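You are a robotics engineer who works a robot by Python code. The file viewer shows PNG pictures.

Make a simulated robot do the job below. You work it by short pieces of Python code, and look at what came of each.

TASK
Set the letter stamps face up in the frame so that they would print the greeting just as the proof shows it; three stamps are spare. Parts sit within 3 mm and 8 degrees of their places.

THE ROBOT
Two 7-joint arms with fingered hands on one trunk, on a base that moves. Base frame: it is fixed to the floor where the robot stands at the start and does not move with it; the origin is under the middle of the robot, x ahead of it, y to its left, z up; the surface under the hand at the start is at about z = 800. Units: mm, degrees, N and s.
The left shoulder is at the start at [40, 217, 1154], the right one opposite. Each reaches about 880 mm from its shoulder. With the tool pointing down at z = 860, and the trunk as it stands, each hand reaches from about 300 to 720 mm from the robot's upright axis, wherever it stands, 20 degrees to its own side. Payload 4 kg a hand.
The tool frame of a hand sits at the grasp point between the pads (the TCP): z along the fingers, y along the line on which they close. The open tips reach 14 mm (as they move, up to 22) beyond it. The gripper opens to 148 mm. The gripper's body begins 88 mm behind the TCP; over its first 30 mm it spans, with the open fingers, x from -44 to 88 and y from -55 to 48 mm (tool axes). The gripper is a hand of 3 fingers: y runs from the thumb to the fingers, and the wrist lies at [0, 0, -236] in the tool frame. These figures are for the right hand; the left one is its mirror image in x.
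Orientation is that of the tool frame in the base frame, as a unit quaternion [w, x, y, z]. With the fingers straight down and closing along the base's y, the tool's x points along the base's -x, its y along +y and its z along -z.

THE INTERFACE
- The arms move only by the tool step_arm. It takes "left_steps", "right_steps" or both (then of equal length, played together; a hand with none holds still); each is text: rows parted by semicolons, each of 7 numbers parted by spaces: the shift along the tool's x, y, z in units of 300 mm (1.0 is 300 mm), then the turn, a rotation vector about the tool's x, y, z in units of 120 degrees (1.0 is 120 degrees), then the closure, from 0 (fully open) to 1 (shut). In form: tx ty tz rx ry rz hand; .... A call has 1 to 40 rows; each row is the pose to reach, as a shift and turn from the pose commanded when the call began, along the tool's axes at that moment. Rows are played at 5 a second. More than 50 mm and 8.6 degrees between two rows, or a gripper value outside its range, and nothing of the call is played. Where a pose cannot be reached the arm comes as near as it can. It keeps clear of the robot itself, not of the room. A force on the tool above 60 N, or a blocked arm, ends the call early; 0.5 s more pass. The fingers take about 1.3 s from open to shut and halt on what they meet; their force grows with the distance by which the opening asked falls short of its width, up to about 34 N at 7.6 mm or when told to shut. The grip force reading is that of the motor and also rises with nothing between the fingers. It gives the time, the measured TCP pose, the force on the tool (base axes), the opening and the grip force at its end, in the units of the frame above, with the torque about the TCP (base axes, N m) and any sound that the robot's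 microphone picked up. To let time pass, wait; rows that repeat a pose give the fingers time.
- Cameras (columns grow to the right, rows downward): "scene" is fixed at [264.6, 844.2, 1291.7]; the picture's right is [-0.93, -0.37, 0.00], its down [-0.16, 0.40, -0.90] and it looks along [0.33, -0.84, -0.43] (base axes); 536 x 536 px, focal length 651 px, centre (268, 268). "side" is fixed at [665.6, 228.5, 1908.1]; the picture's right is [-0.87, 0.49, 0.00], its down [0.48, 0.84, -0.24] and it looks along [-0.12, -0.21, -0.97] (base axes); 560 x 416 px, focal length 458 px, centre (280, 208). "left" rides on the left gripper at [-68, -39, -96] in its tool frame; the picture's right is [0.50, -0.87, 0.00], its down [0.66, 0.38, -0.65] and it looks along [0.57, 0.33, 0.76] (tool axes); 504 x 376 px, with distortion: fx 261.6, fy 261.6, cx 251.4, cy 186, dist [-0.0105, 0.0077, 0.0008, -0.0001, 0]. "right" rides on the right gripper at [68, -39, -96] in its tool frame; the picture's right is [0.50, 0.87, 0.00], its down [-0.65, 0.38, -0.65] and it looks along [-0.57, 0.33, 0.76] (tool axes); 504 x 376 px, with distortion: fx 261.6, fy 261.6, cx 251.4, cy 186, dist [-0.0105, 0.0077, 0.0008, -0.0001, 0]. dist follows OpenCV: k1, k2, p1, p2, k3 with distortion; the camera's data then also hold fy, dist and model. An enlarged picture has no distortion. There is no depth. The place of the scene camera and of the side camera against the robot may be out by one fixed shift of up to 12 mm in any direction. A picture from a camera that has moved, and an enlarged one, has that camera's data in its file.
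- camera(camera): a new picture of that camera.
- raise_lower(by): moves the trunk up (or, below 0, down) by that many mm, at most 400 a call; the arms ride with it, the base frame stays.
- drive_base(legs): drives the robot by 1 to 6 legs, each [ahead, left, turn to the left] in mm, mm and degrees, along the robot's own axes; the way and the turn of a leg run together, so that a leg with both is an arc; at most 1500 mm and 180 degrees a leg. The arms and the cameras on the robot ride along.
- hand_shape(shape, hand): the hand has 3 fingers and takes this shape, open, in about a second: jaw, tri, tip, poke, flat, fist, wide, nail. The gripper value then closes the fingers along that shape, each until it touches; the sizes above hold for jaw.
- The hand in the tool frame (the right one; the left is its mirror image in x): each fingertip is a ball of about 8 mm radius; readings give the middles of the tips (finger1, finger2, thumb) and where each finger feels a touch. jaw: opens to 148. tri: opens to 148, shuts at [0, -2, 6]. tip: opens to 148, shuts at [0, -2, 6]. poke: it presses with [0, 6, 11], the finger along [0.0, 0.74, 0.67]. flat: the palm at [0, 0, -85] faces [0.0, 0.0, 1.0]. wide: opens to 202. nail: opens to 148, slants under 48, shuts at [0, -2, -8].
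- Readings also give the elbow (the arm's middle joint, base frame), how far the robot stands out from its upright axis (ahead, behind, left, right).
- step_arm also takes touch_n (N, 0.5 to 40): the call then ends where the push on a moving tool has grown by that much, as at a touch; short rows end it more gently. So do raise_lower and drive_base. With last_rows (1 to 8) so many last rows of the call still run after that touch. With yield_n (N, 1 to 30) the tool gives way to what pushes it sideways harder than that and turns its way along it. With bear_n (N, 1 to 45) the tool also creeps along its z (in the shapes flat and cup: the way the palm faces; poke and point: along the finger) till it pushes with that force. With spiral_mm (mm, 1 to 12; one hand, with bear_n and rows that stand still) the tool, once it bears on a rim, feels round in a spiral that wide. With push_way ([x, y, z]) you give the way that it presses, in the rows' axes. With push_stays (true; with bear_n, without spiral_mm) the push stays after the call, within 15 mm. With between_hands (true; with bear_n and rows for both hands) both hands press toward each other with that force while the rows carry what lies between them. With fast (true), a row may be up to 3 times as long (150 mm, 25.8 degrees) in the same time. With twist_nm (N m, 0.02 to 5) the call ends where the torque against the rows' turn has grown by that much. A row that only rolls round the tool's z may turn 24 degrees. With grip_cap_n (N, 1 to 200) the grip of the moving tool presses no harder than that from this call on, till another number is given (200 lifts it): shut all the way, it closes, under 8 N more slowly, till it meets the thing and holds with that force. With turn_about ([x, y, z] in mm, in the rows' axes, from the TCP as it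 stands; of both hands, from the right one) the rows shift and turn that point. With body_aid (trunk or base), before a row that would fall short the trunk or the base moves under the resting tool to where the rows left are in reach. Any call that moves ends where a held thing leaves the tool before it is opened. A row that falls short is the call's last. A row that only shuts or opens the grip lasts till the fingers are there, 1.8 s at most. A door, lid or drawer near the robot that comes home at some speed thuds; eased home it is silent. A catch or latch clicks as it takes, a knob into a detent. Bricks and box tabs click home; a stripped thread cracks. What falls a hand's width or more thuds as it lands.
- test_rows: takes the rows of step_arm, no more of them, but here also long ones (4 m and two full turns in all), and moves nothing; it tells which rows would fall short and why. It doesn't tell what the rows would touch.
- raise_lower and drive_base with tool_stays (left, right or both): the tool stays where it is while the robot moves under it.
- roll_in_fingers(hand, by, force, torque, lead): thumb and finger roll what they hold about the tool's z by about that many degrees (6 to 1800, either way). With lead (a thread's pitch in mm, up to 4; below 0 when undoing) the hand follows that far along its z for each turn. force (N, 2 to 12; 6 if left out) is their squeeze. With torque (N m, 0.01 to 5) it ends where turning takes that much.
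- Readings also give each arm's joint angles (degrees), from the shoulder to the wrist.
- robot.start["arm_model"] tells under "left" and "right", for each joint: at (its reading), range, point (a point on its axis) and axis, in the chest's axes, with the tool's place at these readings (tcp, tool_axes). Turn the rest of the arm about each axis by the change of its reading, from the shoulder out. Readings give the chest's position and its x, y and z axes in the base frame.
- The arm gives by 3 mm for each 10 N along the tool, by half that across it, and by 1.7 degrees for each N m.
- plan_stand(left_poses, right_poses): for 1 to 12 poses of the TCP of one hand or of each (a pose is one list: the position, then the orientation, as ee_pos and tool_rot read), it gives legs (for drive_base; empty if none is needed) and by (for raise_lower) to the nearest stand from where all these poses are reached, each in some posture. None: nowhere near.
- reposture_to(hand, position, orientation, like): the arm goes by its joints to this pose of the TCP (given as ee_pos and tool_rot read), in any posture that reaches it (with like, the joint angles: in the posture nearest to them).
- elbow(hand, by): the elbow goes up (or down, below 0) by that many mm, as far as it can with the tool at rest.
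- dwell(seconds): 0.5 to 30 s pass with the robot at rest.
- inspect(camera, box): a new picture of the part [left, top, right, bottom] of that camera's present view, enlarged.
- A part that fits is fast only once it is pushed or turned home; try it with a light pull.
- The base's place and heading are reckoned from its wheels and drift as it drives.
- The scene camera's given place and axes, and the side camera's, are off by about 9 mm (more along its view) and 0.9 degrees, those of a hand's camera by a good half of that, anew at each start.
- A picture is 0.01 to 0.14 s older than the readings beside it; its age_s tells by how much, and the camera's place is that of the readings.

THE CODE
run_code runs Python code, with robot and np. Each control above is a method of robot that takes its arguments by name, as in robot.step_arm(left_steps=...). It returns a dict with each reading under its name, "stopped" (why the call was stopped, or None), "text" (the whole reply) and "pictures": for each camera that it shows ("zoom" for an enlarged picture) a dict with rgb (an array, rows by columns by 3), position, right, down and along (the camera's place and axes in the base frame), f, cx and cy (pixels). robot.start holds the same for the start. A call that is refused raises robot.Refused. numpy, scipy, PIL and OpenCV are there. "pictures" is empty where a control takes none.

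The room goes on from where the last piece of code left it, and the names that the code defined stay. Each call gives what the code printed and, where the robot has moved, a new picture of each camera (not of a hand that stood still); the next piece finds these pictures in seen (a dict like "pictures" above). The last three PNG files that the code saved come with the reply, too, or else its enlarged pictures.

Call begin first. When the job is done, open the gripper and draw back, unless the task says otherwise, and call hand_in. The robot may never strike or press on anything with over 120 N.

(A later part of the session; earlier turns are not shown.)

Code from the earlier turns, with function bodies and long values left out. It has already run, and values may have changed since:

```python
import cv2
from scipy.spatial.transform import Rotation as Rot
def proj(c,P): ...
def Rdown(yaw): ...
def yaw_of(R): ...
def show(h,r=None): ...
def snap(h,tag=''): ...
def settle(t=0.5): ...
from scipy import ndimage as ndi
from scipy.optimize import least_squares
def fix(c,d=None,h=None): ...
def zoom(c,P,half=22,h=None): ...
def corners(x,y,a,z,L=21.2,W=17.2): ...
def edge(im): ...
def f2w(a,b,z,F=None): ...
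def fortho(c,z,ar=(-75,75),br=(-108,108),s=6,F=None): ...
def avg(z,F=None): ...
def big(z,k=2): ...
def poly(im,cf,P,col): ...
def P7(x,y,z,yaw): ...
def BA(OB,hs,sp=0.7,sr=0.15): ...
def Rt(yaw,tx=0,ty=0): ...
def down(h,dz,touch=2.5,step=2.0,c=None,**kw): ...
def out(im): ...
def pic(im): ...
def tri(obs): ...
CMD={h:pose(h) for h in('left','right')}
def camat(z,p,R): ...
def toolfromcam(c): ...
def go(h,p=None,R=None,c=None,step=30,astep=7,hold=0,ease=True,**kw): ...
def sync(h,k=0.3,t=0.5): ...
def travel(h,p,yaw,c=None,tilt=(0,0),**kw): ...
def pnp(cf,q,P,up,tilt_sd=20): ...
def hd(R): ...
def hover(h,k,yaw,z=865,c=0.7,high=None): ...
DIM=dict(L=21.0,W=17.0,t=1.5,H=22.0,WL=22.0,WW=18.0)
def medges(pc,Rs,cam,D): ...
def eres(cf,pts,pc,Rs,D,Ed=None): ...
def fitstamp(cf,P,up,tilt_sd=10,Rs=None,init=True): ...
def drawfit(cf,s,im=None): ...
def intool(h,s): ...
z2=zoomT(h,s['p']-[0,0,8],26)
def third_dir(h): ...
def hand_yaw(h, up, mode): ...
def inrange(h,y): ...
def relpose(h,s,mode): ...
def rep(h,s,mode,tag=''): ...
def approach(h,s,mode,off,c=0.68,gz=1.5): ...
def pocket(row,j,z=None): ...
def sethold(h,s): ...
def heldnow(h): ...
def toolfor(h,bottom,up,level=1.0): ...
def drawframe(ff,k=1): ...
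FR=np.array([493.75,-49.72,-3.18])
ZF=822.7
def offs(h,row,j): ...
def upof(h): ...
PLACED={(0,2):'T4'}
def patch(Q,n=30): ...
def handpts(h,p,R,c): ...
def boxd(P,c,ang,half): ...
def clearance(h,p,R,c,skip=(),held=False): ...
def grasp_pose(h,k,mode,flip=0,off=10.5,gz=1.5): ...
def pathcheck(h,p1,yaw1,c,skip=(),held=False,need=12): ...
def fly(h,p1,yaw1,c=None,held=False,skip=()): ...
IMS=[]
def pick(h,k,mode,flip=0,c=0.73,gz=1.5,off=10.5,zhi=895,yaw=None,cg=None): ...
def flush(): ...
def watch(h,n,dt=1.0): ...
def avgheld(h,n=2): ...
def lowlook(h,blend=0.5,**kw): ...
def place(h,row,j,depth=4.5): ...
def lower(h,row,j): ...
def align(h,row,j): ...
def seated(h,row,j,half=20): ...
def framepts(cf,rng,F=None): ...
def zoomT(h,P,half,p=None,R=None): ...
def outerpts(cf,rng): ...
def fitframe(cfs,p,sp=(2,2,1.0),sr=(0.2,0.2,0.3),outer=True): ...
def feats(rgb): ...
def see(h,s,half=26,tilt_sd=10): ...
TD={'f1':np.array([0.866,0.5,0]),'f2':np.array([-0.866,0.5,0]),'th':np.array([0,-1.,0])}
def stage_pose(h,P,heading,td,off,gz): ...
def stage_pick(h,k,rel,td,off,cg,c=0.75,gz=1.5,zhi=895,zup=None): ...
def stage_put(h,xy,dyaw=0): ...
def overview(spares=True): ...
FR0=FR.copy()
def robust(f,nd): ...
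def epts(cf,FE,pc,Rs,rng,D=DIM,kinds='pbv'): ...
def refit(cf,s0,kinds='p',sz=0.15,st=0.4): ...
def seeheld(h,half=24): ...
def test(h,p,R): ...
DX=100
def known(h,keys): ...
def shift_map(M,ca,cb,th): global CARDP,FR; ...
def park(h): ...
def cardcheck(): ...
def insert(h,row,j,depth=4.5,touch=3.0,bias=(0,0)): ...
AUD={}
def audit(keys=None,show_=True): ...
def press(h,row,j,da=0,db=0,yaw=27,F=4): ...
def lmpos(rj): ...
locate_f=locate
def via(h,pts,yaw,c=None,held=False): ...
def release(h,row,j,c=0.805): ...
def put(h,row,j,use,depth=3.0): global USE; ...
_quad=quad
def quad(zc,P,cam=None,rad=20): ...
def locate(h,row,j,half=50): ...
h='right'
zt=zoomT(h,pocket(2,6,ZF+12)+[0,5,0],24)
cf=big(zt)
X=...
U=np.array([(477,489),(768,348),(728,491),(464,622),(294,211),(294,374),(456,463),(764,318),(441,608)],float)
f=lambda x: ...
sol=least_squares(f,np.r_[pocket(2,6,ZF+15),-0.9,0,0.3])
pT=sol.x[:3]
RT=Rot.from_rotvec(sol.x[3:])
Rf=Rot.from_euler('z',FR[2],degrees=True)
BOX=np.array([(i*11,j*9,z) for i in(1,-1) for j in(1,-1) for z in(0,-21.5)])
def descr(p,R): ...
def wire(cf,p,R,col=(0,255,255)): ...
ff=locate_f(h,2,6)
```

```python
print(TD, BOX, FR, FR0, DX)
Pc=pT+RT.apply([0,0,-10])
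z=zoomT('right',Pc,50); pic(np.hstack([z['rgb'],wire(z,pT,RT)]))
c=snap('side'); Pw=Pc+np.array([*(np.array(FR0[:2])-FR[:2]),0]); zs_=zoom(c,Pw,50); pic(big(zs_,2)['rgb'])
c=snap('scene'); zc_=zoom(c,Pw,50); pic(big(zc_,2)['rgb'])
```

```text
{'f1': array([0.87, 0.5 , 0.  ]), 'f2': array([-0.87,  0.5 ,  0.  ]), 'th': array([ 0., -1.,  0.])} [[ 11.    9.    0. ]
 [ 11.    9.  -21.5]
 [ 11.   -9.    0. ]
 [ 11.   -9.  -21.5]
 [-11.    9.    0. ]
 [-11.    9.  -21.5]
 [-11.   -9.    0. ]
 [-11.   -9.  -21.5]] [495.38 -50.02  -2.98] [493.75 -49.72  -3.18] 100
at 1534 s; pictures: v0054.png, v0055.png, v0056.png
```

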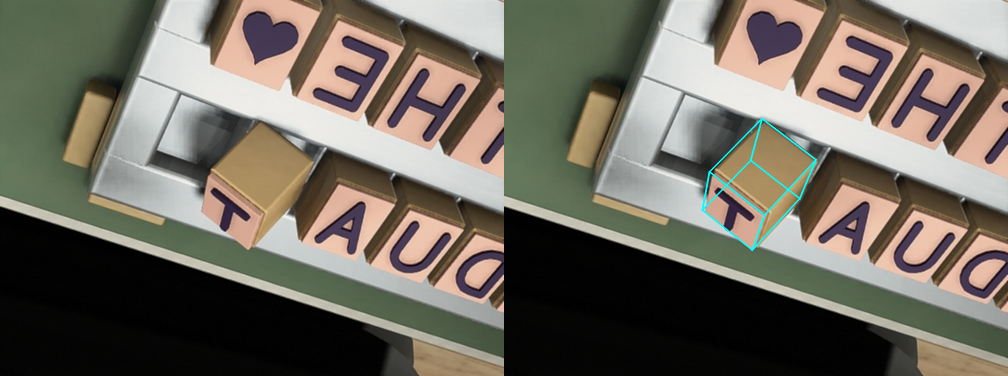

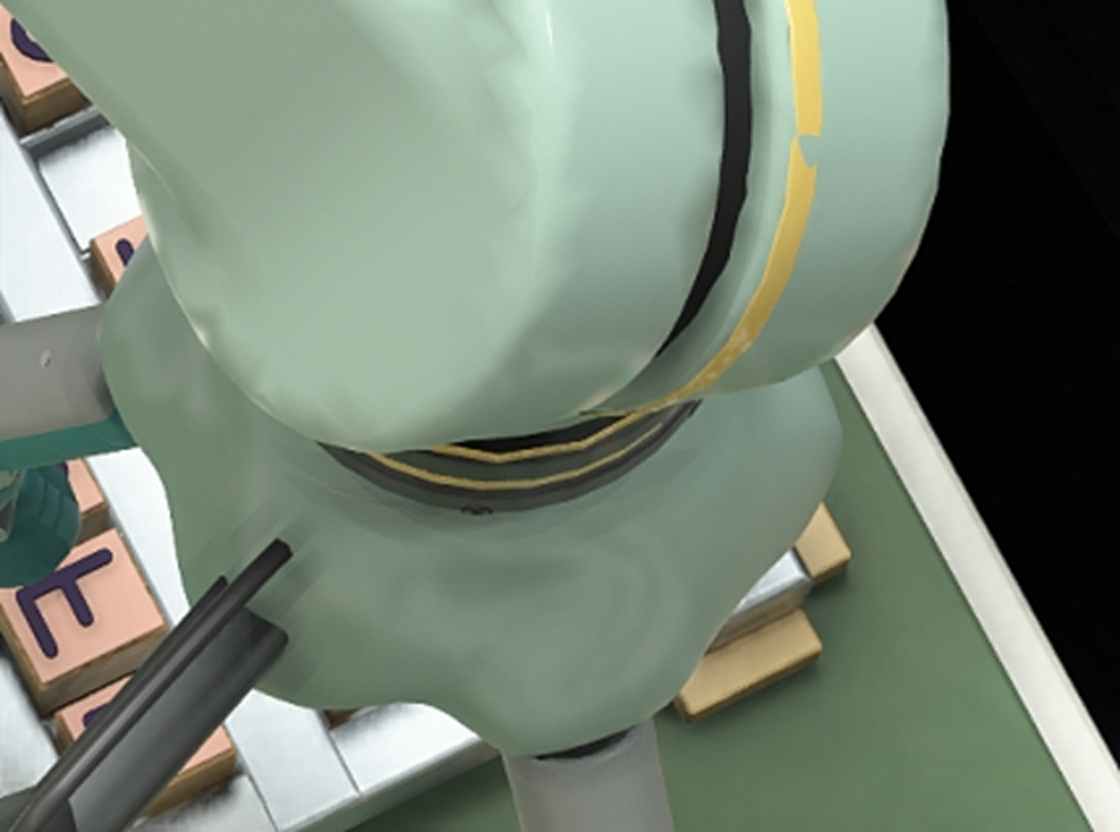

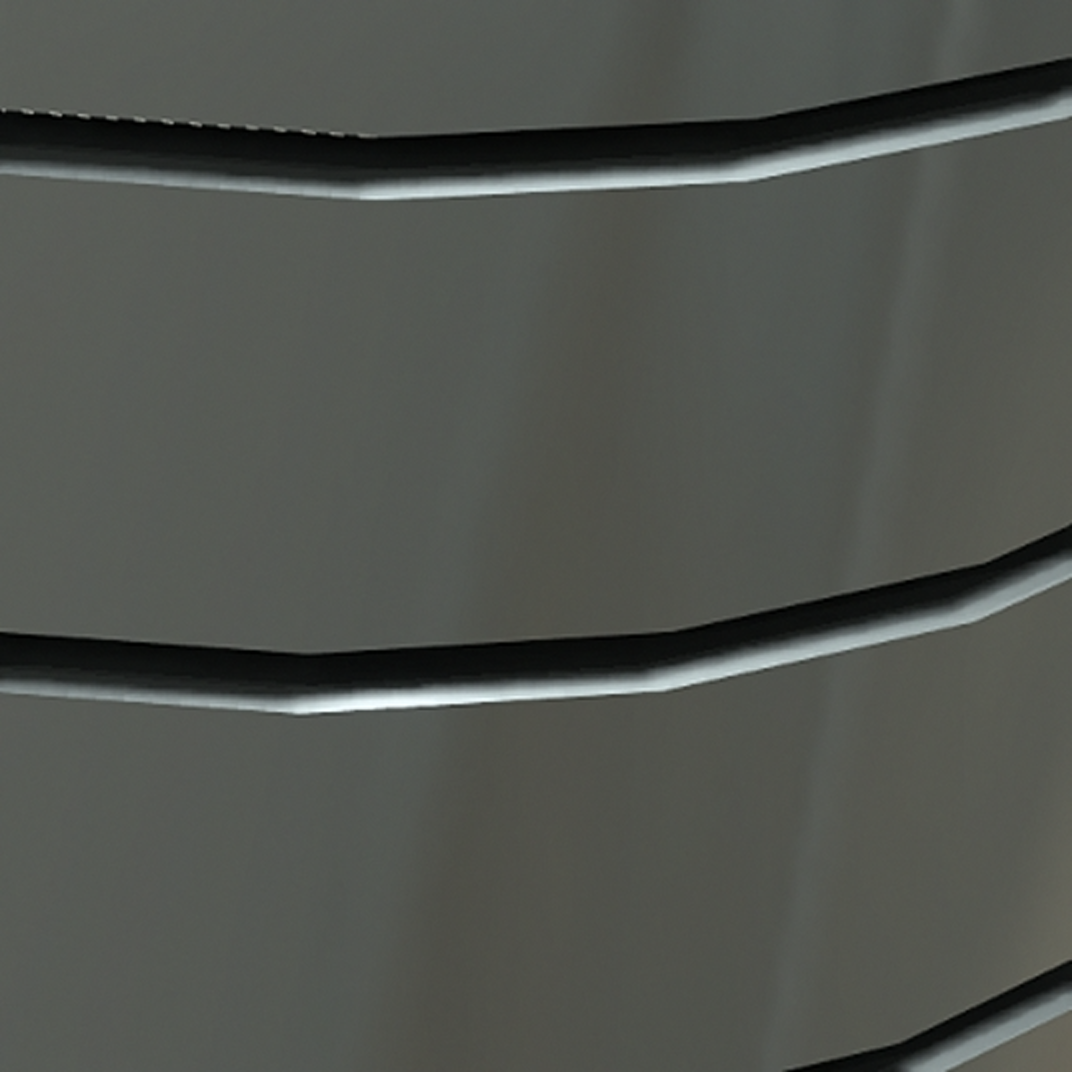

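```python
print(AUD)
park('right'); show('right')
audit([(2,5),(2,4),(2,3),(1,7),(1,6),(1,5),(1,4),(0,7),(0,6),(0,5)],show_=False)
c=snap('side'); zs_=zoom(c,Pw,45); pic(big(zs_,2)['rgb'])
c=snap('scene'); zc_=zoom(c,Pw,45); pic(big(zc_,2)['rgb'])
```

```text
{(0, 0): array([-0.93,  0.09]), (0, 1): array([2.07, 0.01]), (0, 2): array([-0.85,  0.09]), (0, 3): array([0.01, 0.05]), (0, 5): array([-0.63, -0.14]), (0, 6): array([ 0.09, -0.44]), (0, 7): array([-0.71,  0.03]), (1, 1): array([-0.71,  0.54]), (1, 2): array([-0.75,  0.29]), (1, 4): array([-0.1 , -0.33]), (1, 5): array([-0.19,  0.15]), (1, 6): array([-0.23, -0.32]), (1, 7): array([-0.12, -0.45]), (2, 2): array([-0.28, -0.1 ]), (1, 0): array([-0.33,  0.53]), (2, 1): array([-0.28,  0.51]), (2, 0): array([0.01, 0.83]), (2, 3): array([0.04, 0.34]), (2, 4): array([ 0.11, -0.35]), (2, 5): array([ 0.1 , -0.39])}
right p [ 522.2 -381.1  929. ] yaw 60.0 z [-0.  0. -1.] F [0.4, -0.4, 0.5] w 44.5 gf 0.1 J [110.0, 74.3, -109.6, 121.3, -118.7, 105.1, 43.0]
(0, 5) O2 [-0.6 -0.1] yaw 1.7 L 21.53 W 16.72 q 0.7
(0, 6) F1 [ 0.1 -0.4] yaw 0.2 L 20.88 W 16.85 q 0.9
(0, 7) F2 [-0.7  0. ] yaw 0.4 L 21.50 W 16.91 q 0.9
(1, 4) T3 [-0.1 -0.3] yaw 0.1 L 21.44 W 16.68 q 0.7
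(1, 5) H1 [-0.2  0.2] yaw -0.1 L 21.40 W 16.81 q 0.7
(1, 6) E1 [-0.1 -0.4] yaw 0.3 L 21.43 W 16.82 q 0.8
(1, 7) V1 [-0.1 -0.5] yaw 0.4 L 21.41 W 16.87 q 0.7
(2, 3) D [0.  0.3] yaw 0.3 L 21.18 W 16.83 q 0.7
(2, 4) U [ 0.1 -0.3] yaw -0.1 L 21.21 W 16.82 q 0.8
(2, 5) A3 [ 0.1 -0.4] yaw -0.0 L 21.23 W 16.79 q 0.8
at 1540 s; pictures: scene, right, side, v0057.png, v0058.png
```

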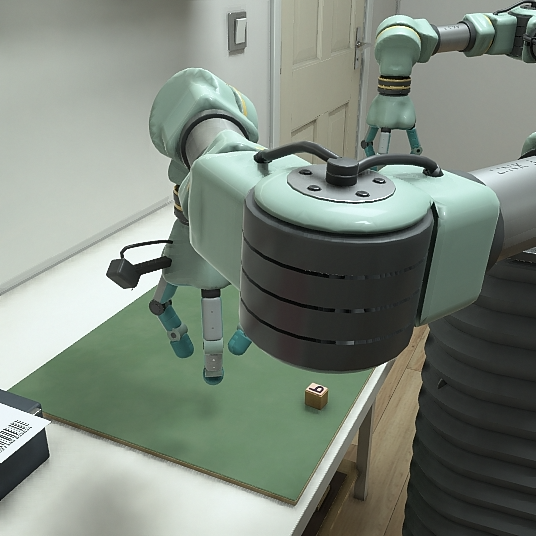

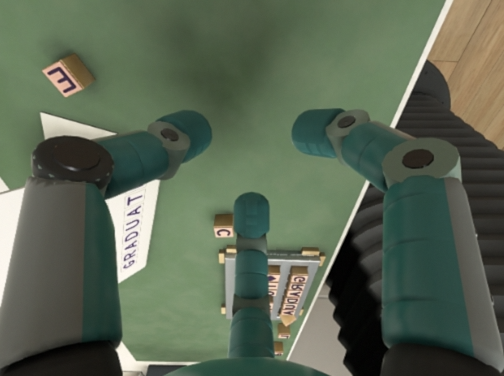

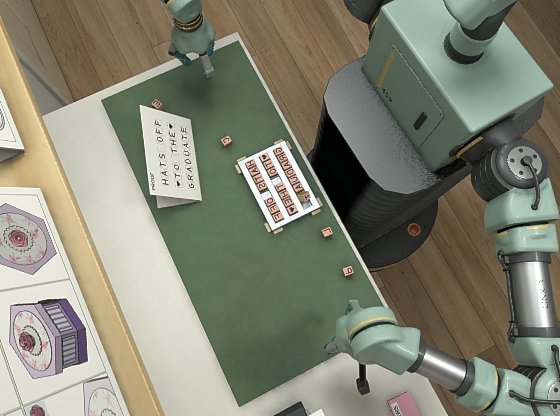

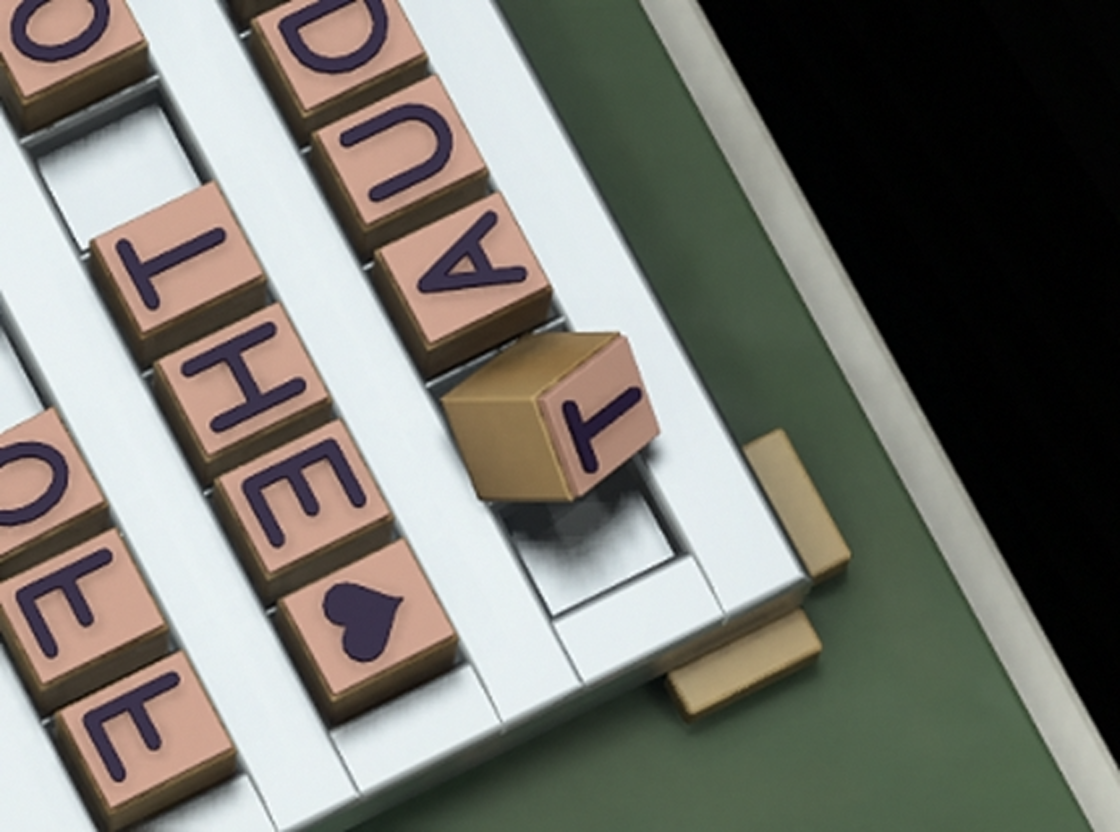

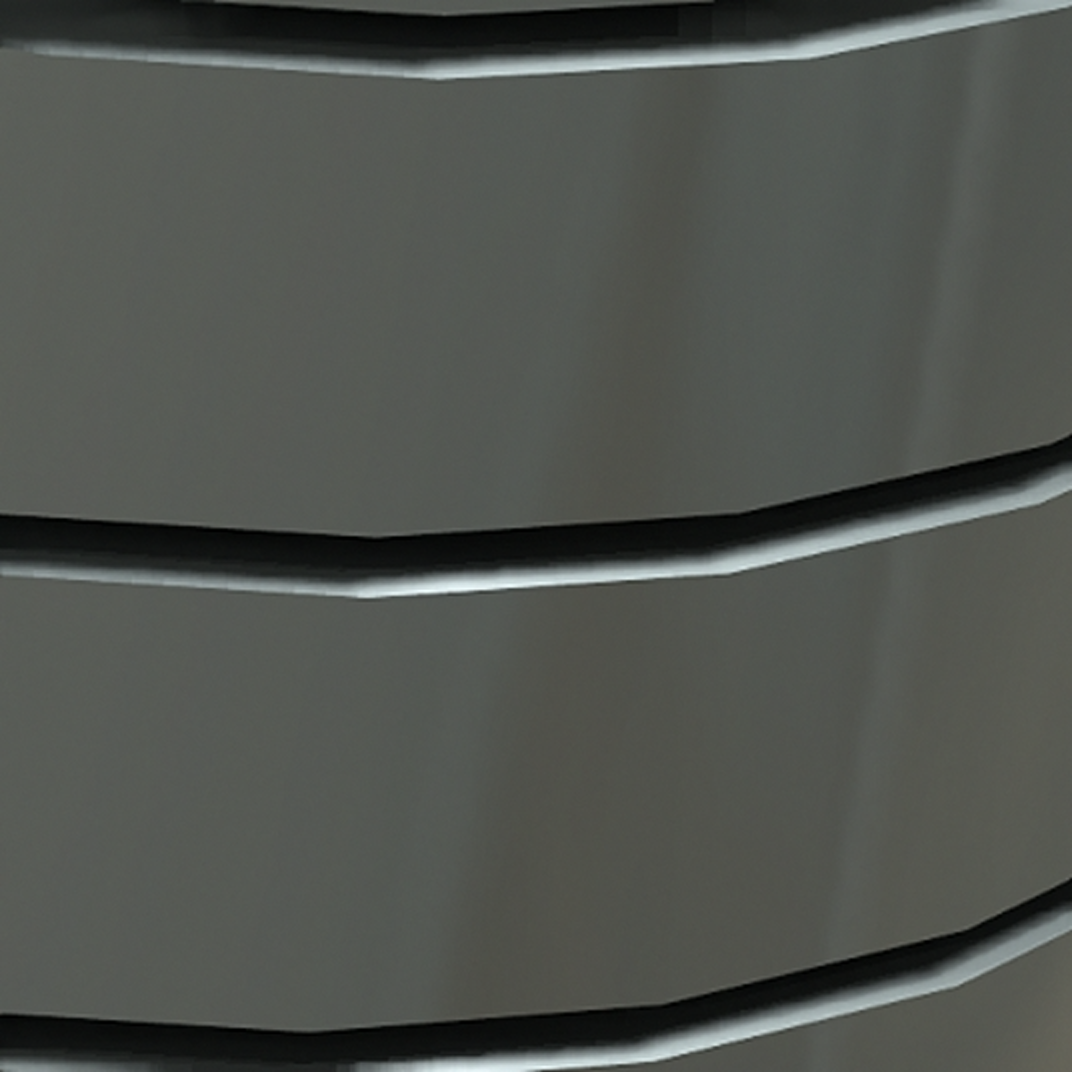

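```python
Rf=Rot.from_euler('z',FR[2],degrees=True)
def tcam(cf,p,R):
    o=dict(cf); Ri=R.inv(); o['position']=Ri.apply(cf['position']-p)
    for k in('right','down','along'): o[k]=Ri.apply(cf[k])
    return o
def lmcam(h,lms=((2,5),(2,4),(2,3),(1,7),(1,6),(1,5),(1,4),(0,7),(0,6),(2,1),(1,2)),apply=True):
    p,R=CMD[h]; D=[]
    for rj in lms:
        Q=pocket(*rj,ZF+15.4)+Rf.apply([*lmpos(rj),0]); c=camat(dict(h=h,f=261.6,cx=251.4,cy=186.),p,R); u,v=proj(c,Q)
        if not(25<u<480 and 25<v<350): continue
        z=zoomT(h,Q,22); q=quad(z,Q,cam=z,rad=12)
        if q is None or abs(q['W']-16.96)>0.7 or abs(q['L']-21)>0.9 or q['q']<0.55: continue
        C=corners(Q[0],Q[1],FR[2],Q[2],20.97,16.96); od=[np.argmin(np.linalg.norm(q['xy']-cc[:2],axis=1)) for cc in C]
        D.append((rj,z,C,q['uv'][od]))
    if len(D)<3: print('few landmarks',[d[0] for d in D]); return None
    def f(x):
        R2=Rot.from_rotvec(np.radians(x[3:]))*R; o=[]
        for rj,z,C,uv in D:
            c=camat(z,p+x[:3],R2); sc=((C.mean(0)-c['position'])@c['along'])/c['f']; e=(proj(c,C)-uv)*sc
            o+=[e.mean(0)/0.2,(e-e.mean(0)).ravel()/0.25]
        return np.r_[np.concatenate(o),x[3:]/0.3,x[:3]/3]
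    s=least_squares(f,np.zeros(6),loss='soft_l1'); x=s.x
    print(' lm',len(D),x.round(2),'rms %.2f'%np.sqrt(np.mean(s.fun**2)))
    if apply: CMD[h]=(p+x[:3],Rot.from_rotvec(np.radians(x[3:]))*R)
    return x
def tquad(h,p,R,half=22):
    z=zoomT(h,p+R.apply([0,0,-5]),half); tc=tcam(z,p,R); q=_quad(z,np.zeros(3),tc,20)
    if q is None: return z,None
    C=corners(0,0,0,0,20.97,16.96); od=[np.argmin(np.linalg.norm(q['xy']-q['c']-cc[:2],axis=1)) for cc in C]
    print(' face',q['c'].round(1),'L %.1f W %.1f ang %.1f q %.1f'%(q['L'],q['W'],q['ang'],q['q']))
    return z,q['uv'][od]
def tfit(V,p,R):
    C=corners(0,0,0,0,20.97,16.96)
    def f(x):
        R2=Rot.from_rotvec(np.radians(x[3:]))*R; o=[]
        for z,uv in V:
            sc=((p-z['position'])@z['along'])/z['f']; e=(proj(z,p+x[:3]+R2.apply(C))-uv)*sc
            o+=[e.mean(0)/0.3,(e-e.mean(0)).ravel()/0.1]
        return np.concatenate(o)
    s=least_squares(f,np.zeros(6),loss='soft_l1'); print(' fit',s.x.round(2),'rms %.2f'%np.sqrt(np.mean(s.fun**2)))
    return p+s.x[:3],Rot.from_rotvec(np.radians(s.x[3:]))*R
h='left'; TV=[]
for pp,yaw in(([475,15,905],120),([475,15,905],175),([470,15,905],45)):
    print(test(h,pp,Rdown(yaw)))
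    fly(h,pp,yaw,c=0.3); settle(); lmcam(h); z,uv=tquad(h,pT,RT)
    if uv is not None: TV.append((z,uv))
    IMS.append(wire(z,pT,RT))
pT2,RT2=tfit(TV,pT,RT); descr(pT2,RT2)
for z,uv in TV: IMS.append(wire(z,pT2,RT2))
flush()
```

```text
every row is in reach
 lm 8 [-1.42 -0.06  0.41 -0.12 -0.04  0.08] rms 0.27
 face [ 0.7 -1.1] L 22.0 W 17.0 ang -0.3 q 1.0
every row is in reach
 lm 11 [-0.2   0.13 -0.44  0.06  0.1  -0.03] rms 0.23
 face [ 0.5 -1. ] L 21.1 W 17.2 ang -0.3 q 0.7
every row is in reach
 lm 7 [-0.87  0.06 -0.06 -0.05  0.03  0.26] rms 0.29
 face [ 0.4 -0.9] L 24.0 W 18.1 ang -0.5 q 0.6
 fit [ 0.63 -0.53  1.35 -0.1   2.74 -1.78] rms 2.90
axes (frame coords): x [0.88 0.24 0.42] y [ 0.03  0.84 -0.55] z [-0.48  0.49  0.73]
centre [-40.72  57.93   9.98]
[11.  9.  0.] [-36.   73.4  17.5]
[ 11.    9.  -21.5] [-25.6  62.8   1.9]
[11. -9.  0.] [-36.5  58.3  27.3]
[ 11.   -9.  -21.5] [-26.2  47.7  11.7]
[-11.   9.   0.] [-55.2  68.1   8.3]
[-11.    9.  -21.5] [-44.9  57.5  -7.3]
[-11.  -9.   0.] [-55.8  53.1  18.1]
[-11.   -9.  -21.5] [-45.5  42.5   2.5]
at 1553 s; pictures: scene, left, side, v0059.png
```

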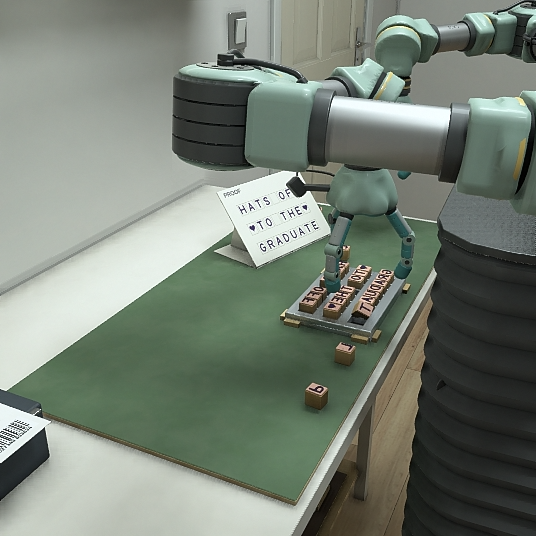

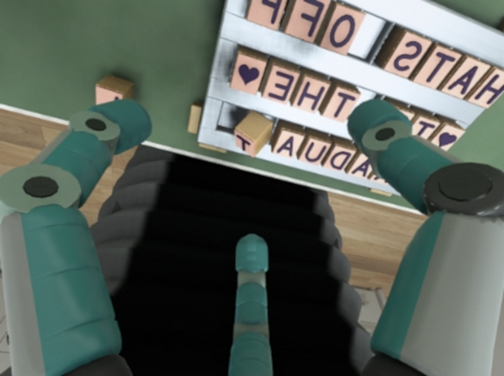

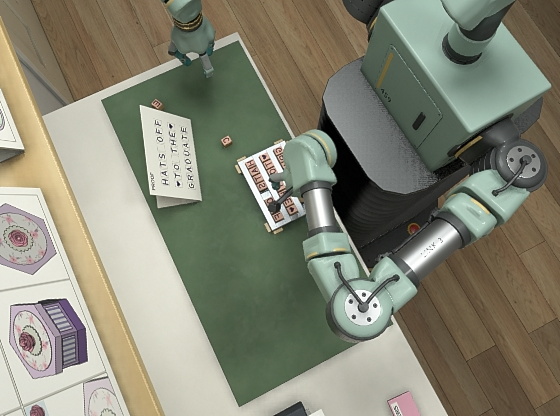

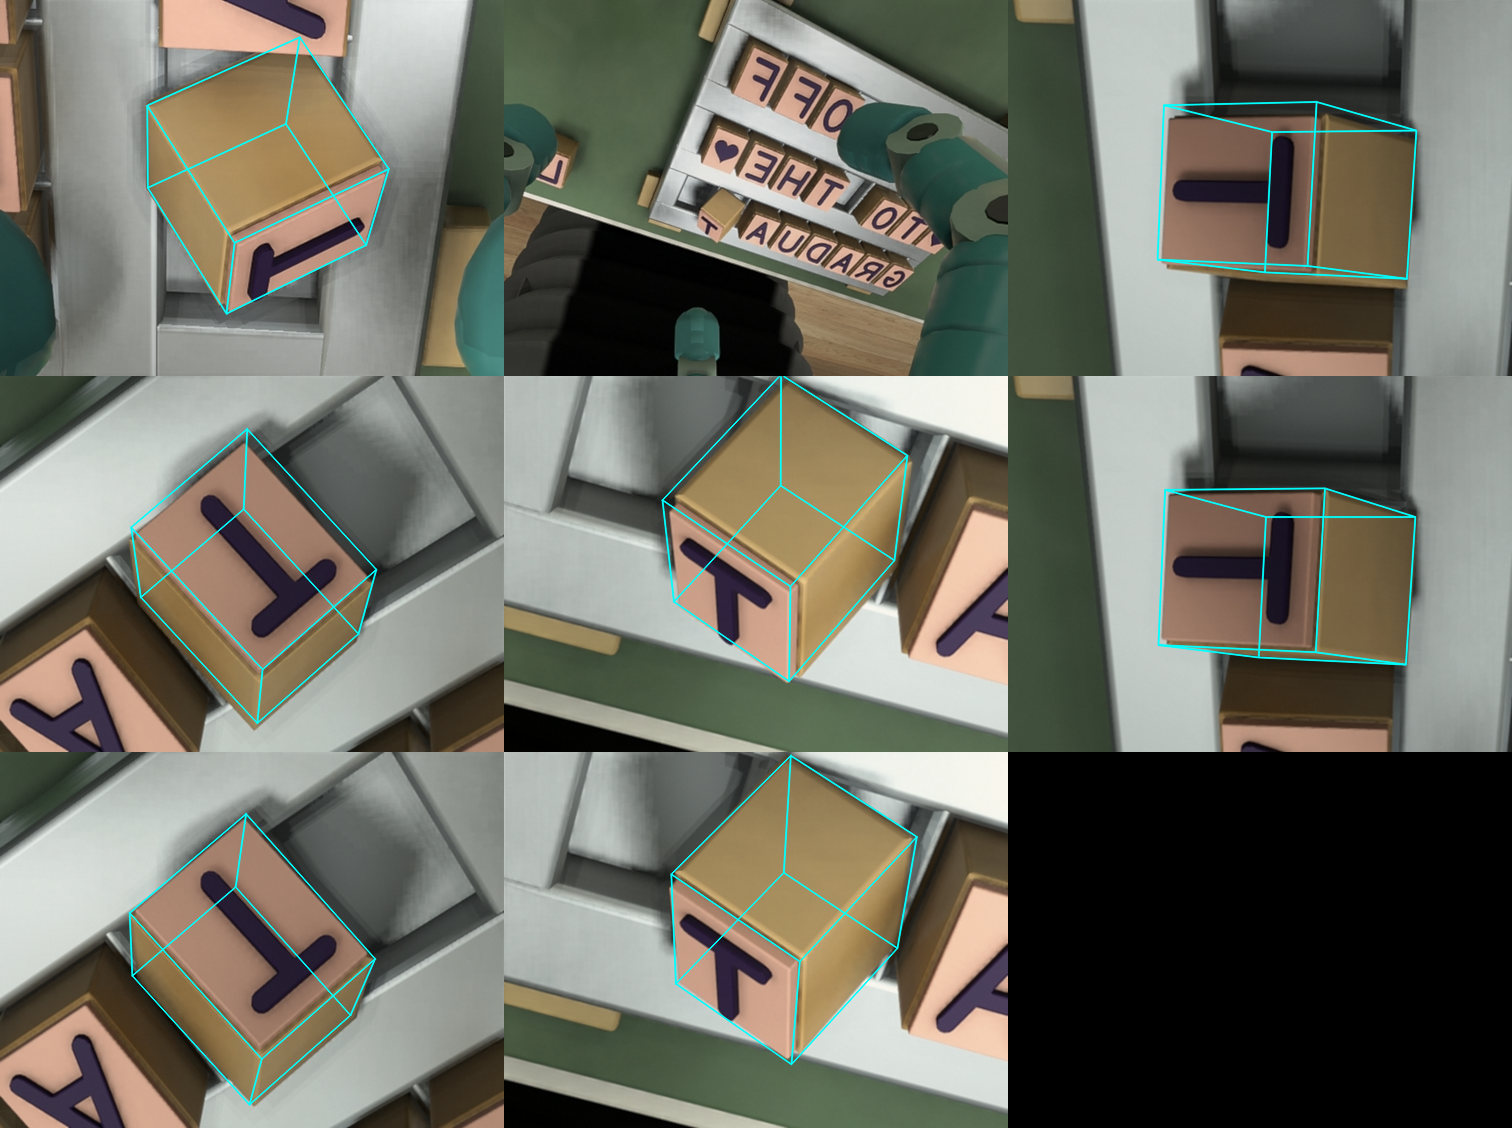

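```python
print(DIM)
from scipy.spatial import ConvexHull
VERT=np.array([[sx*10.85,sy*8.85,z] for sx in(1,-1) for sy in(1,-1) for z in(-1.4,-21.35)]+[[sx*10.5,sy*8.5,0] for sx in(1,-1) for sy in(1,-1)])
def silpts(z,p,R,rng):
    im=cv2.GaussianBlur(z['rgb'].astype(np.float32),(0,0),0.8)+4; wv=(im[...,0]-im[...,2])/(im[...,0]+im[...,2]); H,W=wv.shape
    uv=proj(z,p+R.apply(VERT)); hv=ConvexHull(uv).vertices; sc=((p-z['position'])@z['along'])/z['f']; out=[]
    for i,j in zip(hv,np.roll(hv,-1)):
        A,B=uv[i],uv[j]; L=np.linalg.norm(B-A)*sc
        if L<5: continue
        t=(B-A)/np.linalg.norm(B-A); n=np.array([t[1],-t[0]]); n*=np.sign(n@(A-uv.mean(0)))
        ds=np.arange(-rng-0.6,rng+0.6,0.05)
        for f in np.linspace(0.15,0.85,10):
            Q=A+(B-A)*f+ds[:,None]*n/sc
            if Q.min()<1 or Q[:,0].max()>W-1 or Q[:,1].max()>H-1: continue
            pr=ndi.map_coordinates(wv,[Q[:,1]-.5,Q[:,0]-.5],order=1)
            if pr[-4:].mean()>0.07 or pr[:4].mean()<0.12: continue
            k=np.nonzero(pr>(pr[-4:].mean()+min(pr[:4].mean(),0.22))/2)[0].max(); out.append((i,j,Q[k],n))
    return out
def silfit(Z,p,R):
    for rng in(1.5,0.8,0.5):
        PT=[silpts(z,p,R,rng) for z in Z]
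        def f(x):
            R2=Rot.from_rotvec(np.radians(x[3:]))*R; o=[]
            for z,pts in zip(Z,PT):
                uv=proj(z,p+x[:3]+R2.apply(VERT)); sc=((p-z['position'])@z['along'])/z['f']
                for i,j,Q,n in pts:
                    t=uv[j]-uv[i]; m=np.array([t[1],-t[0]])/np.linalg.norm(t); m*=np.sign(m@n); o.append((Q-uv[i])@m*sc/0.15)
            return np.r_[o,x[:3]/3,x[3:]/5]
        s=least_squares(f,np.zeros(6),loss='soft_l1'); p=p+s.x[:3]; R=Rot.from_rotvec(np.radians(s.x[3:]))*R
    print(' sil',[len(a) for a in PT],'med %.2f'%(np.median(abs(s.fun))*.15)); return p,R
pT3,RT3=silfit([z for z,uv in TV],pT2,RT2); descr(pT3,RT3)
for z,uv in TV: IMS.append(wire(z,pT3,RT3))
flush()
r=settle(); print(r['left_fingertips'])
```

```text
{'L': np.float64(20.95503237504069), 'W': np.float64(16.94362872422031), 't': np.float64(1.4699079360737697), 'H': np.float64(21.09476892142077), 'WL': np.float64(22.181391544502674), 'WW': np.float64(18.15623546724249)}
 sil [46, 51, 52] med 0.10
axes (frame coords): x [0.85 0.27 0.45] y [ 0.03  0.83 -0.56] z [-0.53  0.49  0.7 ]
centre [-40.53  58.19  10.18]
[11.  9.  0.] [-36.5  73.9  17.6]
[ 11.    9.  -21.5] [-25.2  63.4   2.6]
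[11. -9.  0.] [-37.1  59.   27.6]
[ 11.   -9.  -21.5] [-25.8  48.5  12.7]
[-11.   9.   0.] [-55.2  67.9   7.6]
[-11.    9.  -21.5] [-43.9  57.4  -7.3]
[-11.  -9.   0.] [-55.8  53.   17.7]
[-11.   -9.  -21.5] [-44.5  42.5   2.8]
[[-52.5, 30.5, 6.2], [51.8, 29.0, 6.8], [0.4, -60.1, 5.8]]
at 1554 s; pictures: scene, side, v0060.png
```

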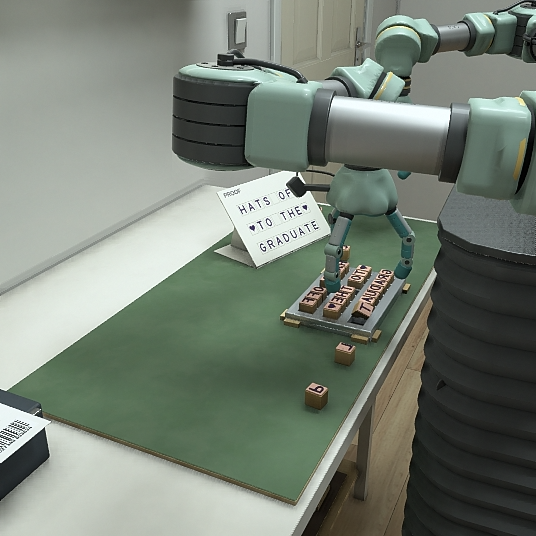

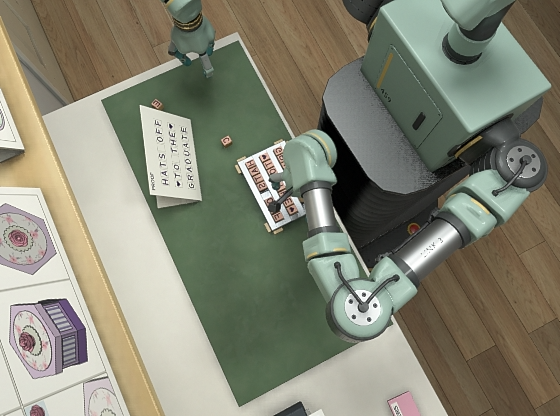

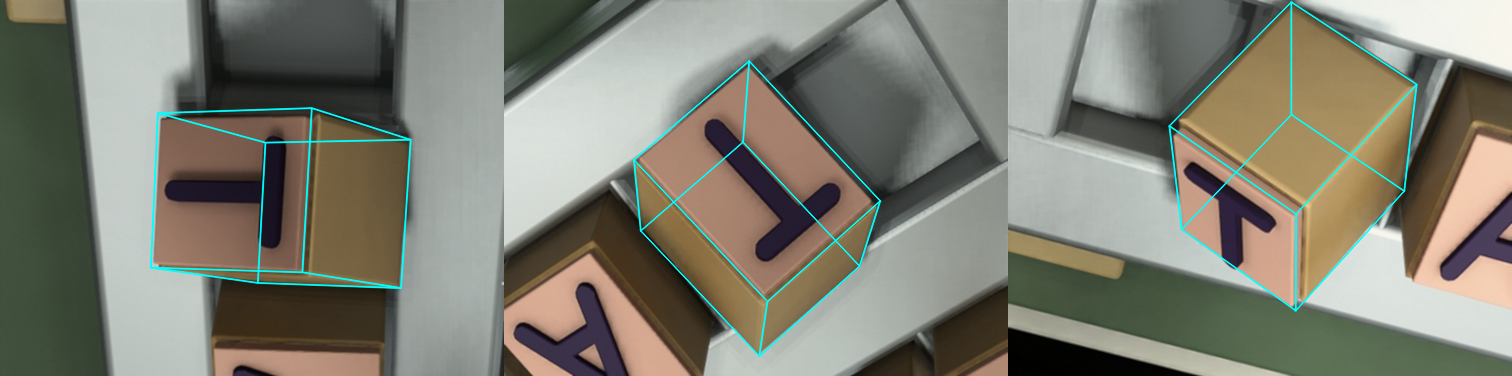

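```python
h='left'
travel(h,[520,150,905],45,c=0.84); r=settle(1.0); print(r['left_fingertips'])
def drawhand(cf,h,p,R,c):
    im=cf['rgb'].copy(); P,rad=handpts(h,p,R,c)
    for a,b in zip(P,rad):
        u,v=proj(cf,a); d=(a-cf['position'])@cf['along']
        if d>20: cv2.circle(im,(int(u),int(v)),2,(255,0,0),-1)
    return im
for yaw in(45,15):
    travel(h,[520,150,905],yaw,c=0.84); p,R=CMD[h]
    c=snap('scene'); z=big(zoom(c,p+[0,0,35],62),1.4); IMS.append(drawhand(fix(z),h,p,R,0.84))
pic(np.hstack(IMS)); IMS.clear()
```

```text
[[-16.3, 9.5, 5.4], [16.3, 10.4, 5.8], [0.9, -20.9, 5.5]]
at 1561 s; pictures: scene, left, side, v0061.png
```

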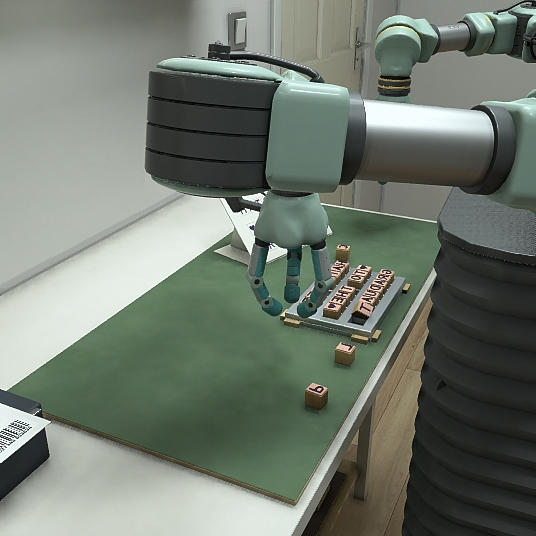

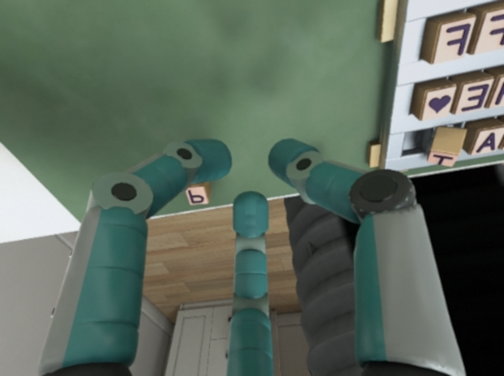

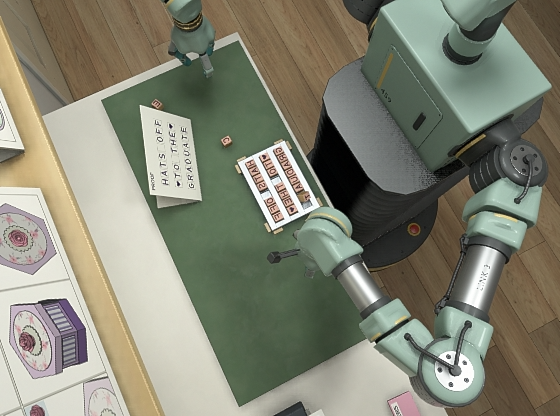

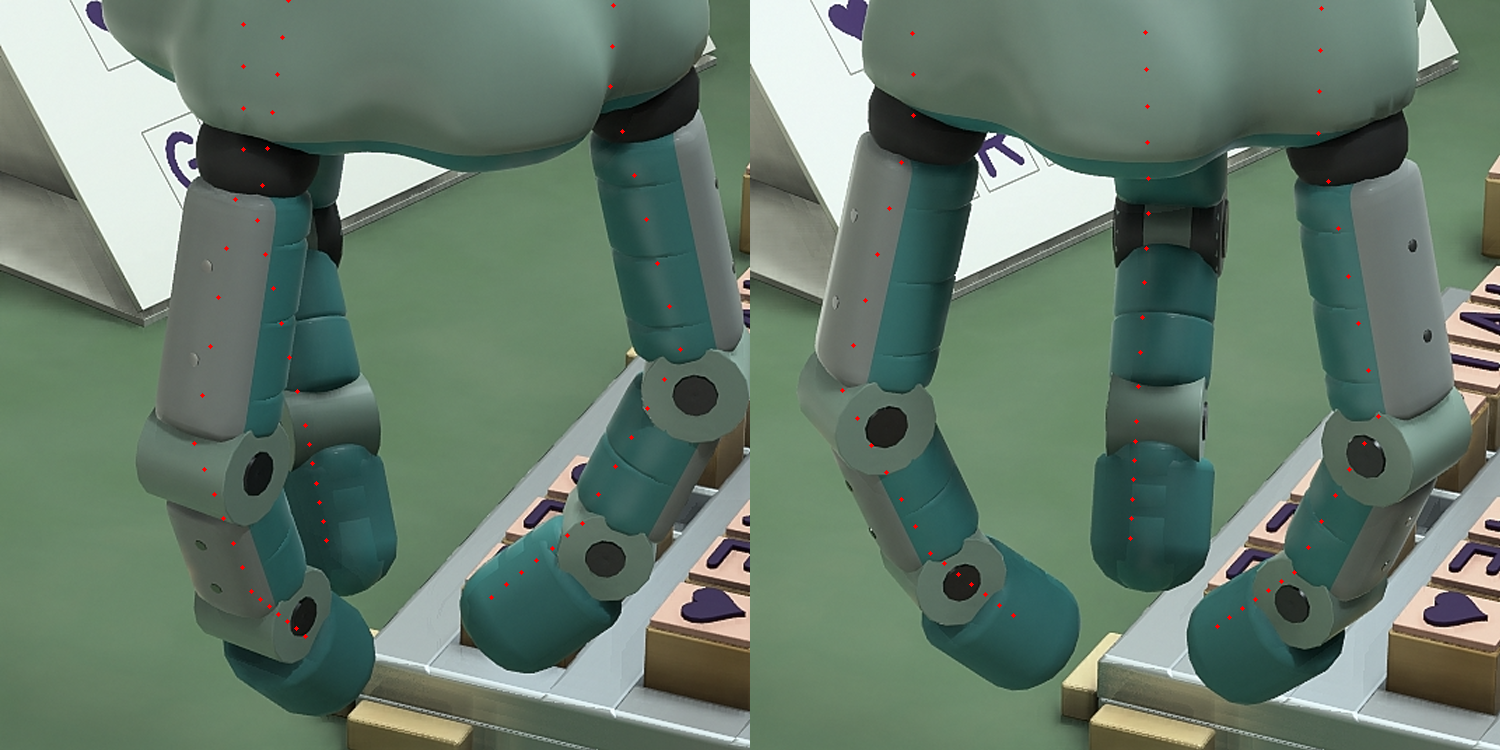

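```python
O_=np.array([*FR[:2],ZF])
def toF(P): return Rf.inv().apply(np.asarray(P)-O_)
def bd(P,lo,hi):
    d=np.maximum(np.array(lo)-P,P-np.array(hi)); return np.linalg.norm(np.maximum(d,0),axis=1)+np.minimum(d.max(1),0)
FB=[([-66,-97.5,-15],[-50.6,97.5,0]),([-27.4,-97.5,-15],[66,97.5,0]),([-66,84.85,-15],[66,97.5,0]),([-66,63.35,-15],[-20,65.65,0]),([-66,-97.5,-15],[0,44.15,0]),([-66,-97.5,-15],[66,97.5,-6])]
def fing(h,p,R,c):
    r=82.3-74.4*c; out={}
    for k,d in TD.items():
        d=d/np.linalg.norm(d); th=k=='th'
        prof=np.array([(r,6,9),(r+(3 if th else 5),0 if th else 1,9.7),(r+(9 if th else 15),-12 if th else -9,10.5),(50+0.35*(r-20),-42,11),(37,-88,12)]); o=[]
        for a,b in zip(prof[:-1],prof[1:]):
            for f in np.linspace(0,1,5):
                q=a+(b-a)*f; o.append((d[0]*q[0],d[1]*q[0],q[1],q[2]))
        o=np.array(o); out[k]=(p+R.apply(o[:,:3]),o[:,3])
    return out
def clr(h,p,R,c,withT=False):
    o={}
    for k,(P,rad) in fing(h,p,R,c).items():
        Q=toF(P); d=[(bd(Q,*b)-rad).min() for b in FB]; e=[]
        for (row,j) in PLACED:
            if j>=4: cc=toF(pocket(row,j)); e.append((bd(Q,cc+[-11,-9,0],cc+[11,9,16.5])-rad).min())
        o[k]=(round(min(d),1),round(min(e),1))
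        if withT: o[k]+=(round((bd(RT3.inv().apply(P-pT3),[-11,-9,-21.5],[11,9,0])-rad).min(),1),)
    return o
def pinchpose(h,axis,lo,hi,u,v,theta,glo,ghi,mis=0,pS=None,RS=None):
    """lo: finger on the lower face; returns tool pose and closure"""
    pS=pT3 if pS is None else pS; RS=RT3 if RS is None else RS
    n=np.array([0,1.,0]) if axis=='y' else np.array([-1.,0,0]); lat=np.array([1.,0,0]) if axis=='y' else np.array([0,-1.,0]); half=9 if axis=='y' else 11
    clo=n*(half+9+glo)+lat*u+[0,0,-v]; chi=-n*(half+9+ghi)+lat*u+[0,0,-v-mis]
    w=np.cos(np.radians(theta))*np.array([0,0,1.])+np.sin(np.radians(theta))*lat
    e=clo-chi; D=np.linalg.norm(e); e/=D; w=w-(w@e)*e; w/=np.linalg.norm(w); r=D/np.sqrt(3); c=(82.3-r)/74.4
    a=TD[lo]/np.linalg.norm(TD[lo]); b=TD[hi]/np.linalg.norm(TD[hi]); et=(a-b)/np.linalg.norm(a-b); wt=np.array([0,0,-1.])
    Rl=Rot.from_matrix(np.stack([e,w,np.cross(e,w)],1)@np.stack([et,wt,np.cross(et,wt)],0))
    pl=clo-Rl.apply(a*r+[0,0,6])
    return pS+RS.apply(pl),RS*Rl,c
for axis in 'yx':
  for lo,hi in(('th','f1'),('th','f2'),('f1','f2'),('f2','f1')):
    best=[]
    for th in range(-10,61,10):
      for u in((0,3,5.5) if axis=='y' else (0,2,4)):
        for mis in(0,4):
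            p,R,c=pinchpose('left',axis,lo,hi,u,4.2,th,1.2,3,mis); o=clr('left',p,R,c); t3=[k for k in TD if k not in(lo,hi)][0]
            best.append((min(min(o[lo]),min(o[hi])-1,min(o[t3])-2),th,u,mis,o,Rf.inv().apply(R.apply([0,0,-1])).round(2),round(yaw_of(R))))
    best.sort(key=lambda t:-t[0]); print(axis,lo,hi)
    for b in best[:4]: print('   ',b[:4],{k:tuple(map(float,v)) for k,v in b[4].items()},b[5:])
```

```text
y th f1
    (np.float64(-0.3), 20, 5.5, 4) {'f1': (17.2, 1.0), 'f2': (3.4, 18.6), 'th': (-0.3, 17.6)} (array([-0.2 ,  0.48,  0.86]), -213)
    (np.float64(-0.3), 30, 5.5, 4) {'f1': (17.2, 1.0), 'f2': (8.4, 20.9), 'th': (-0.3, 15.4)} (array([-0.03,  0.49,  0.87]), -215)
    (np.float64(-0.4), 40, 5.5, 4) {'f1': (17.2, 1.0), 'f2': (13.2, 22.9), 'th': (-0.4, 12.5)} (array([0.15, 0.49, 0.86]), -216)
    (np.float64(-0.5), 20, 5.5, 0) {'f1': (20.0, 4.2), 'f2': (4.5, 20.4), 'th': (-0.5, 17.4)} (array([-0.2 ,  0.55,  0.81]), -217)
y th f2
    (np.float64(-0.5), 10, 5.5, 4) {'f1': (18.3, 1.8), 'f2': (17.2, 1.0), 'th': (-0.5, 18.7)} (array([-0.37,  0.45,  0.81]), -147)
    (np.float64(-0.7), 0, 5.5, 4) {'f1': (23.1, 6.6), 'f2': (17.2, 1.0), 'th': (-0.7, 18.7)} (array([-0.53,  0.41,  0.75]), -147)
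    (np.float64(-0.8), 10, 5.5, 0) {'f1': (20.0, 3.5), 'f2': (20.0, 4.2), 'th': (-0.8, 18.7)} (array([-0.37,  0.53,  0.76]), -148)
    (np.float64(-1.2), -10, 5.5, 4) {'f1': (27.4, 10.9), 'f2': (17.2, 1.0), 'th': (-1.2, 18.7)} (array([-0.67,  0.35,  0.66]), -149)
y f1 f2
    (np.float64(-1.1), 20, 5.5, 4) {'f1': (-1.1, 16.0), 'f2': (17.2, 1.0), 'th': (3.4, 18.6)} (array([-0.2 ,  0.48,  0.86]), -86)
    (np.float64(-1.3), 30, 5.5, 4) {'f1': (-1.3, 14.0), 'f2': (17.2, 1.0), 'th': (8.4, 20.9)} (array([-0.03,  0.49,  0.87]), -91)
    (np.float64(-1.4), 20, 5.5, 0) {'f1': (-1.4, 15.6), 'f2': (20.0, 4.2), 'th': (4.5, 20.4)} (array([-0.2 ,  0.55,  0.81]), -88)
    (np.float64(-1.5), 40, 5.5, 4) {'f1': (-1.5, 11.8), 'f2': (17.2, 1.0), 'th': (13.2, 22.9)} (array([0.15, 0.49, 0.86]), -96)
y f2 f1
    (np.float64(-2.1), 10, 5.5, 4) {'f1': (17.2, 1.0), 'f2': (-2.1, 18.7), 'th': (18.3, 1.8)} (array([-0.37,  0.45,  0.81]), -261)
    (np.float64(-2.7), 0, 5.5, 4) {'f1': (17.2, 1.0), 'f2': (-2.7, 18.7), 'th': (23.1, 6.6)} (array([-0.53,  0.41,  0.75]), -255)
    (np.float64(-2.7), 10, 5.5, 0) {'f1': (20.0, 4.2), 'f2': (-2.7, 18.7), 'th': (20.0, 3.5)} (array([-0.37,  0.53,  0.76]), -262)
    (np.float64(-3.1), 10, 3, 4) {'f1': (16.1, -0.3), 'f2': (-3.1, 20.8), 'th': (17.2, 0.7)} (array([-0.37,  0.45,  0.81]), -261)
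x th f1
    (np.float64(-1.6), -10, 4, 0) {'f1': (18.3, 8.4), 'f2': (34.1, 17.6), 'th': (-1.6, 7.4)} (array([-0.51,  0.63,  0.59]), -104)
    (np.float64(-1.6), -10, 4, 4) {'f1': (15.6, 4.9), 'f2': (33.1, 16.6), 'th': (-1.6, 7.4)} (array([-0.43,  0.65,  0.62]), -106)
    (np.float64(-1.6), 0, 4, 0) {'f1': (18.3, 8.4), 'f2': (29.8, 13.3), 'th': (-1.6, 7.4)} (array([-0.53,  0.49,  0.7 ]), -107)
    (np.float64(-1.6), 0, 4, 4) {'f1': (15.6, 5.0), 'f2': (28.5, 12.0), 'th': (-1.6, 7.4)} (array([-0.45,  0.51,  0.73]), -109)
x th f2
    (np.float64(-1.6), 30, 4, 0) {'f1': (3.1, 33.7), 'f2': (18.3, 8.4), 'th': (-1.6, 7.4)} (array([-0.47,  0.01,  0.88]), -44)
    (np.float64(-1.6), 30, 4, 4) {'f1': (2.5, 31.2), 'f2': (15.6, 5.0), 'th': (-1.6, 7.4)} (array([-0.4 ,  0.03,  0.91]), -48)
    (np.float64(-1.6), 40, 4, 0) {'f1': (9.0, 36.6), 'f2': (18.3, 8.4), 'th': (-1.6, 7.4)} (array([-0.42, -0.16,  0.89]), -42)
    (np.float64(-1.6), 40, 4, 4) {'f1': (8.7, 33.6), 'f2': (15.6, 5.0), 'th': (-1.6, 7.4)} (array([-0.36, -0.14,  0.92]), -46)
x f1 f2
    (np.float64(-1.6), 0, 4, 4) {'f1': (-1.6, 7.4), 'f2': (15.6, 5.0), 'th': (28.5, 12.0)} (array([-0.45,  0.51,  0.73]), -5)
    (np.float64(-1.6), 10, 4, 0) {'f1': (-1.6, 7.4), 'f2': (18.3, 8.4), 'th': (24.9, 8.4)} (array([-0.52,  0.34,  0.78]), 1)
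    (np.float64(-1.6), 10, 4, 4) {'f1': (-1.6, 7.4), 'f2': (15.6, 5.0), 'th': (23.3, 6.8)} (array([-0.45,  0.36,  0.82]), 0)
    (np.float64(-1.6), 20, 4, 0) {'f1': (-1.6, 7.4), 'f2': (18.3, 8.4), 'th': (19.4, 3.0)} (array([-0.5 ,  0.18,  0.84]), 6)
x f2 f1
    (np.float64(-1.6), 30, 4, 0) {'f1': (18.3, 8.4), 'f2': (-1.6, 7.4), 'th': (3.1, 33.7)} (array([-0.47,  0.01,  0.88]), -169)
    (np.float64(-1.6), 30, 4, 4) {'f1': (15.6, 5.0), 'f2': (-1.6, 7.4), 'th': (2.5, 31.2)} (array([-0.4 ,  0.03,  0.91]), -172)
    (np.float64(-1.6), 40, 4, 0) {'f1': (18.3, 8.4), 'f2': (-1.6, 7.4), 'th': (9.0, 36.6)} (array([-0.42, -0.16,  0.89]), -165)
    (np.float64(-1.6), 40, 4, 4) {'f1': (15.6, 5.0), 'f2': (-1.6, 7.4), 'th': (8.7, 33.6)} (array([-0.36, -0.14,  0.92]), -168)
at 1561 s; pictures: none, as the robot has not moved
```

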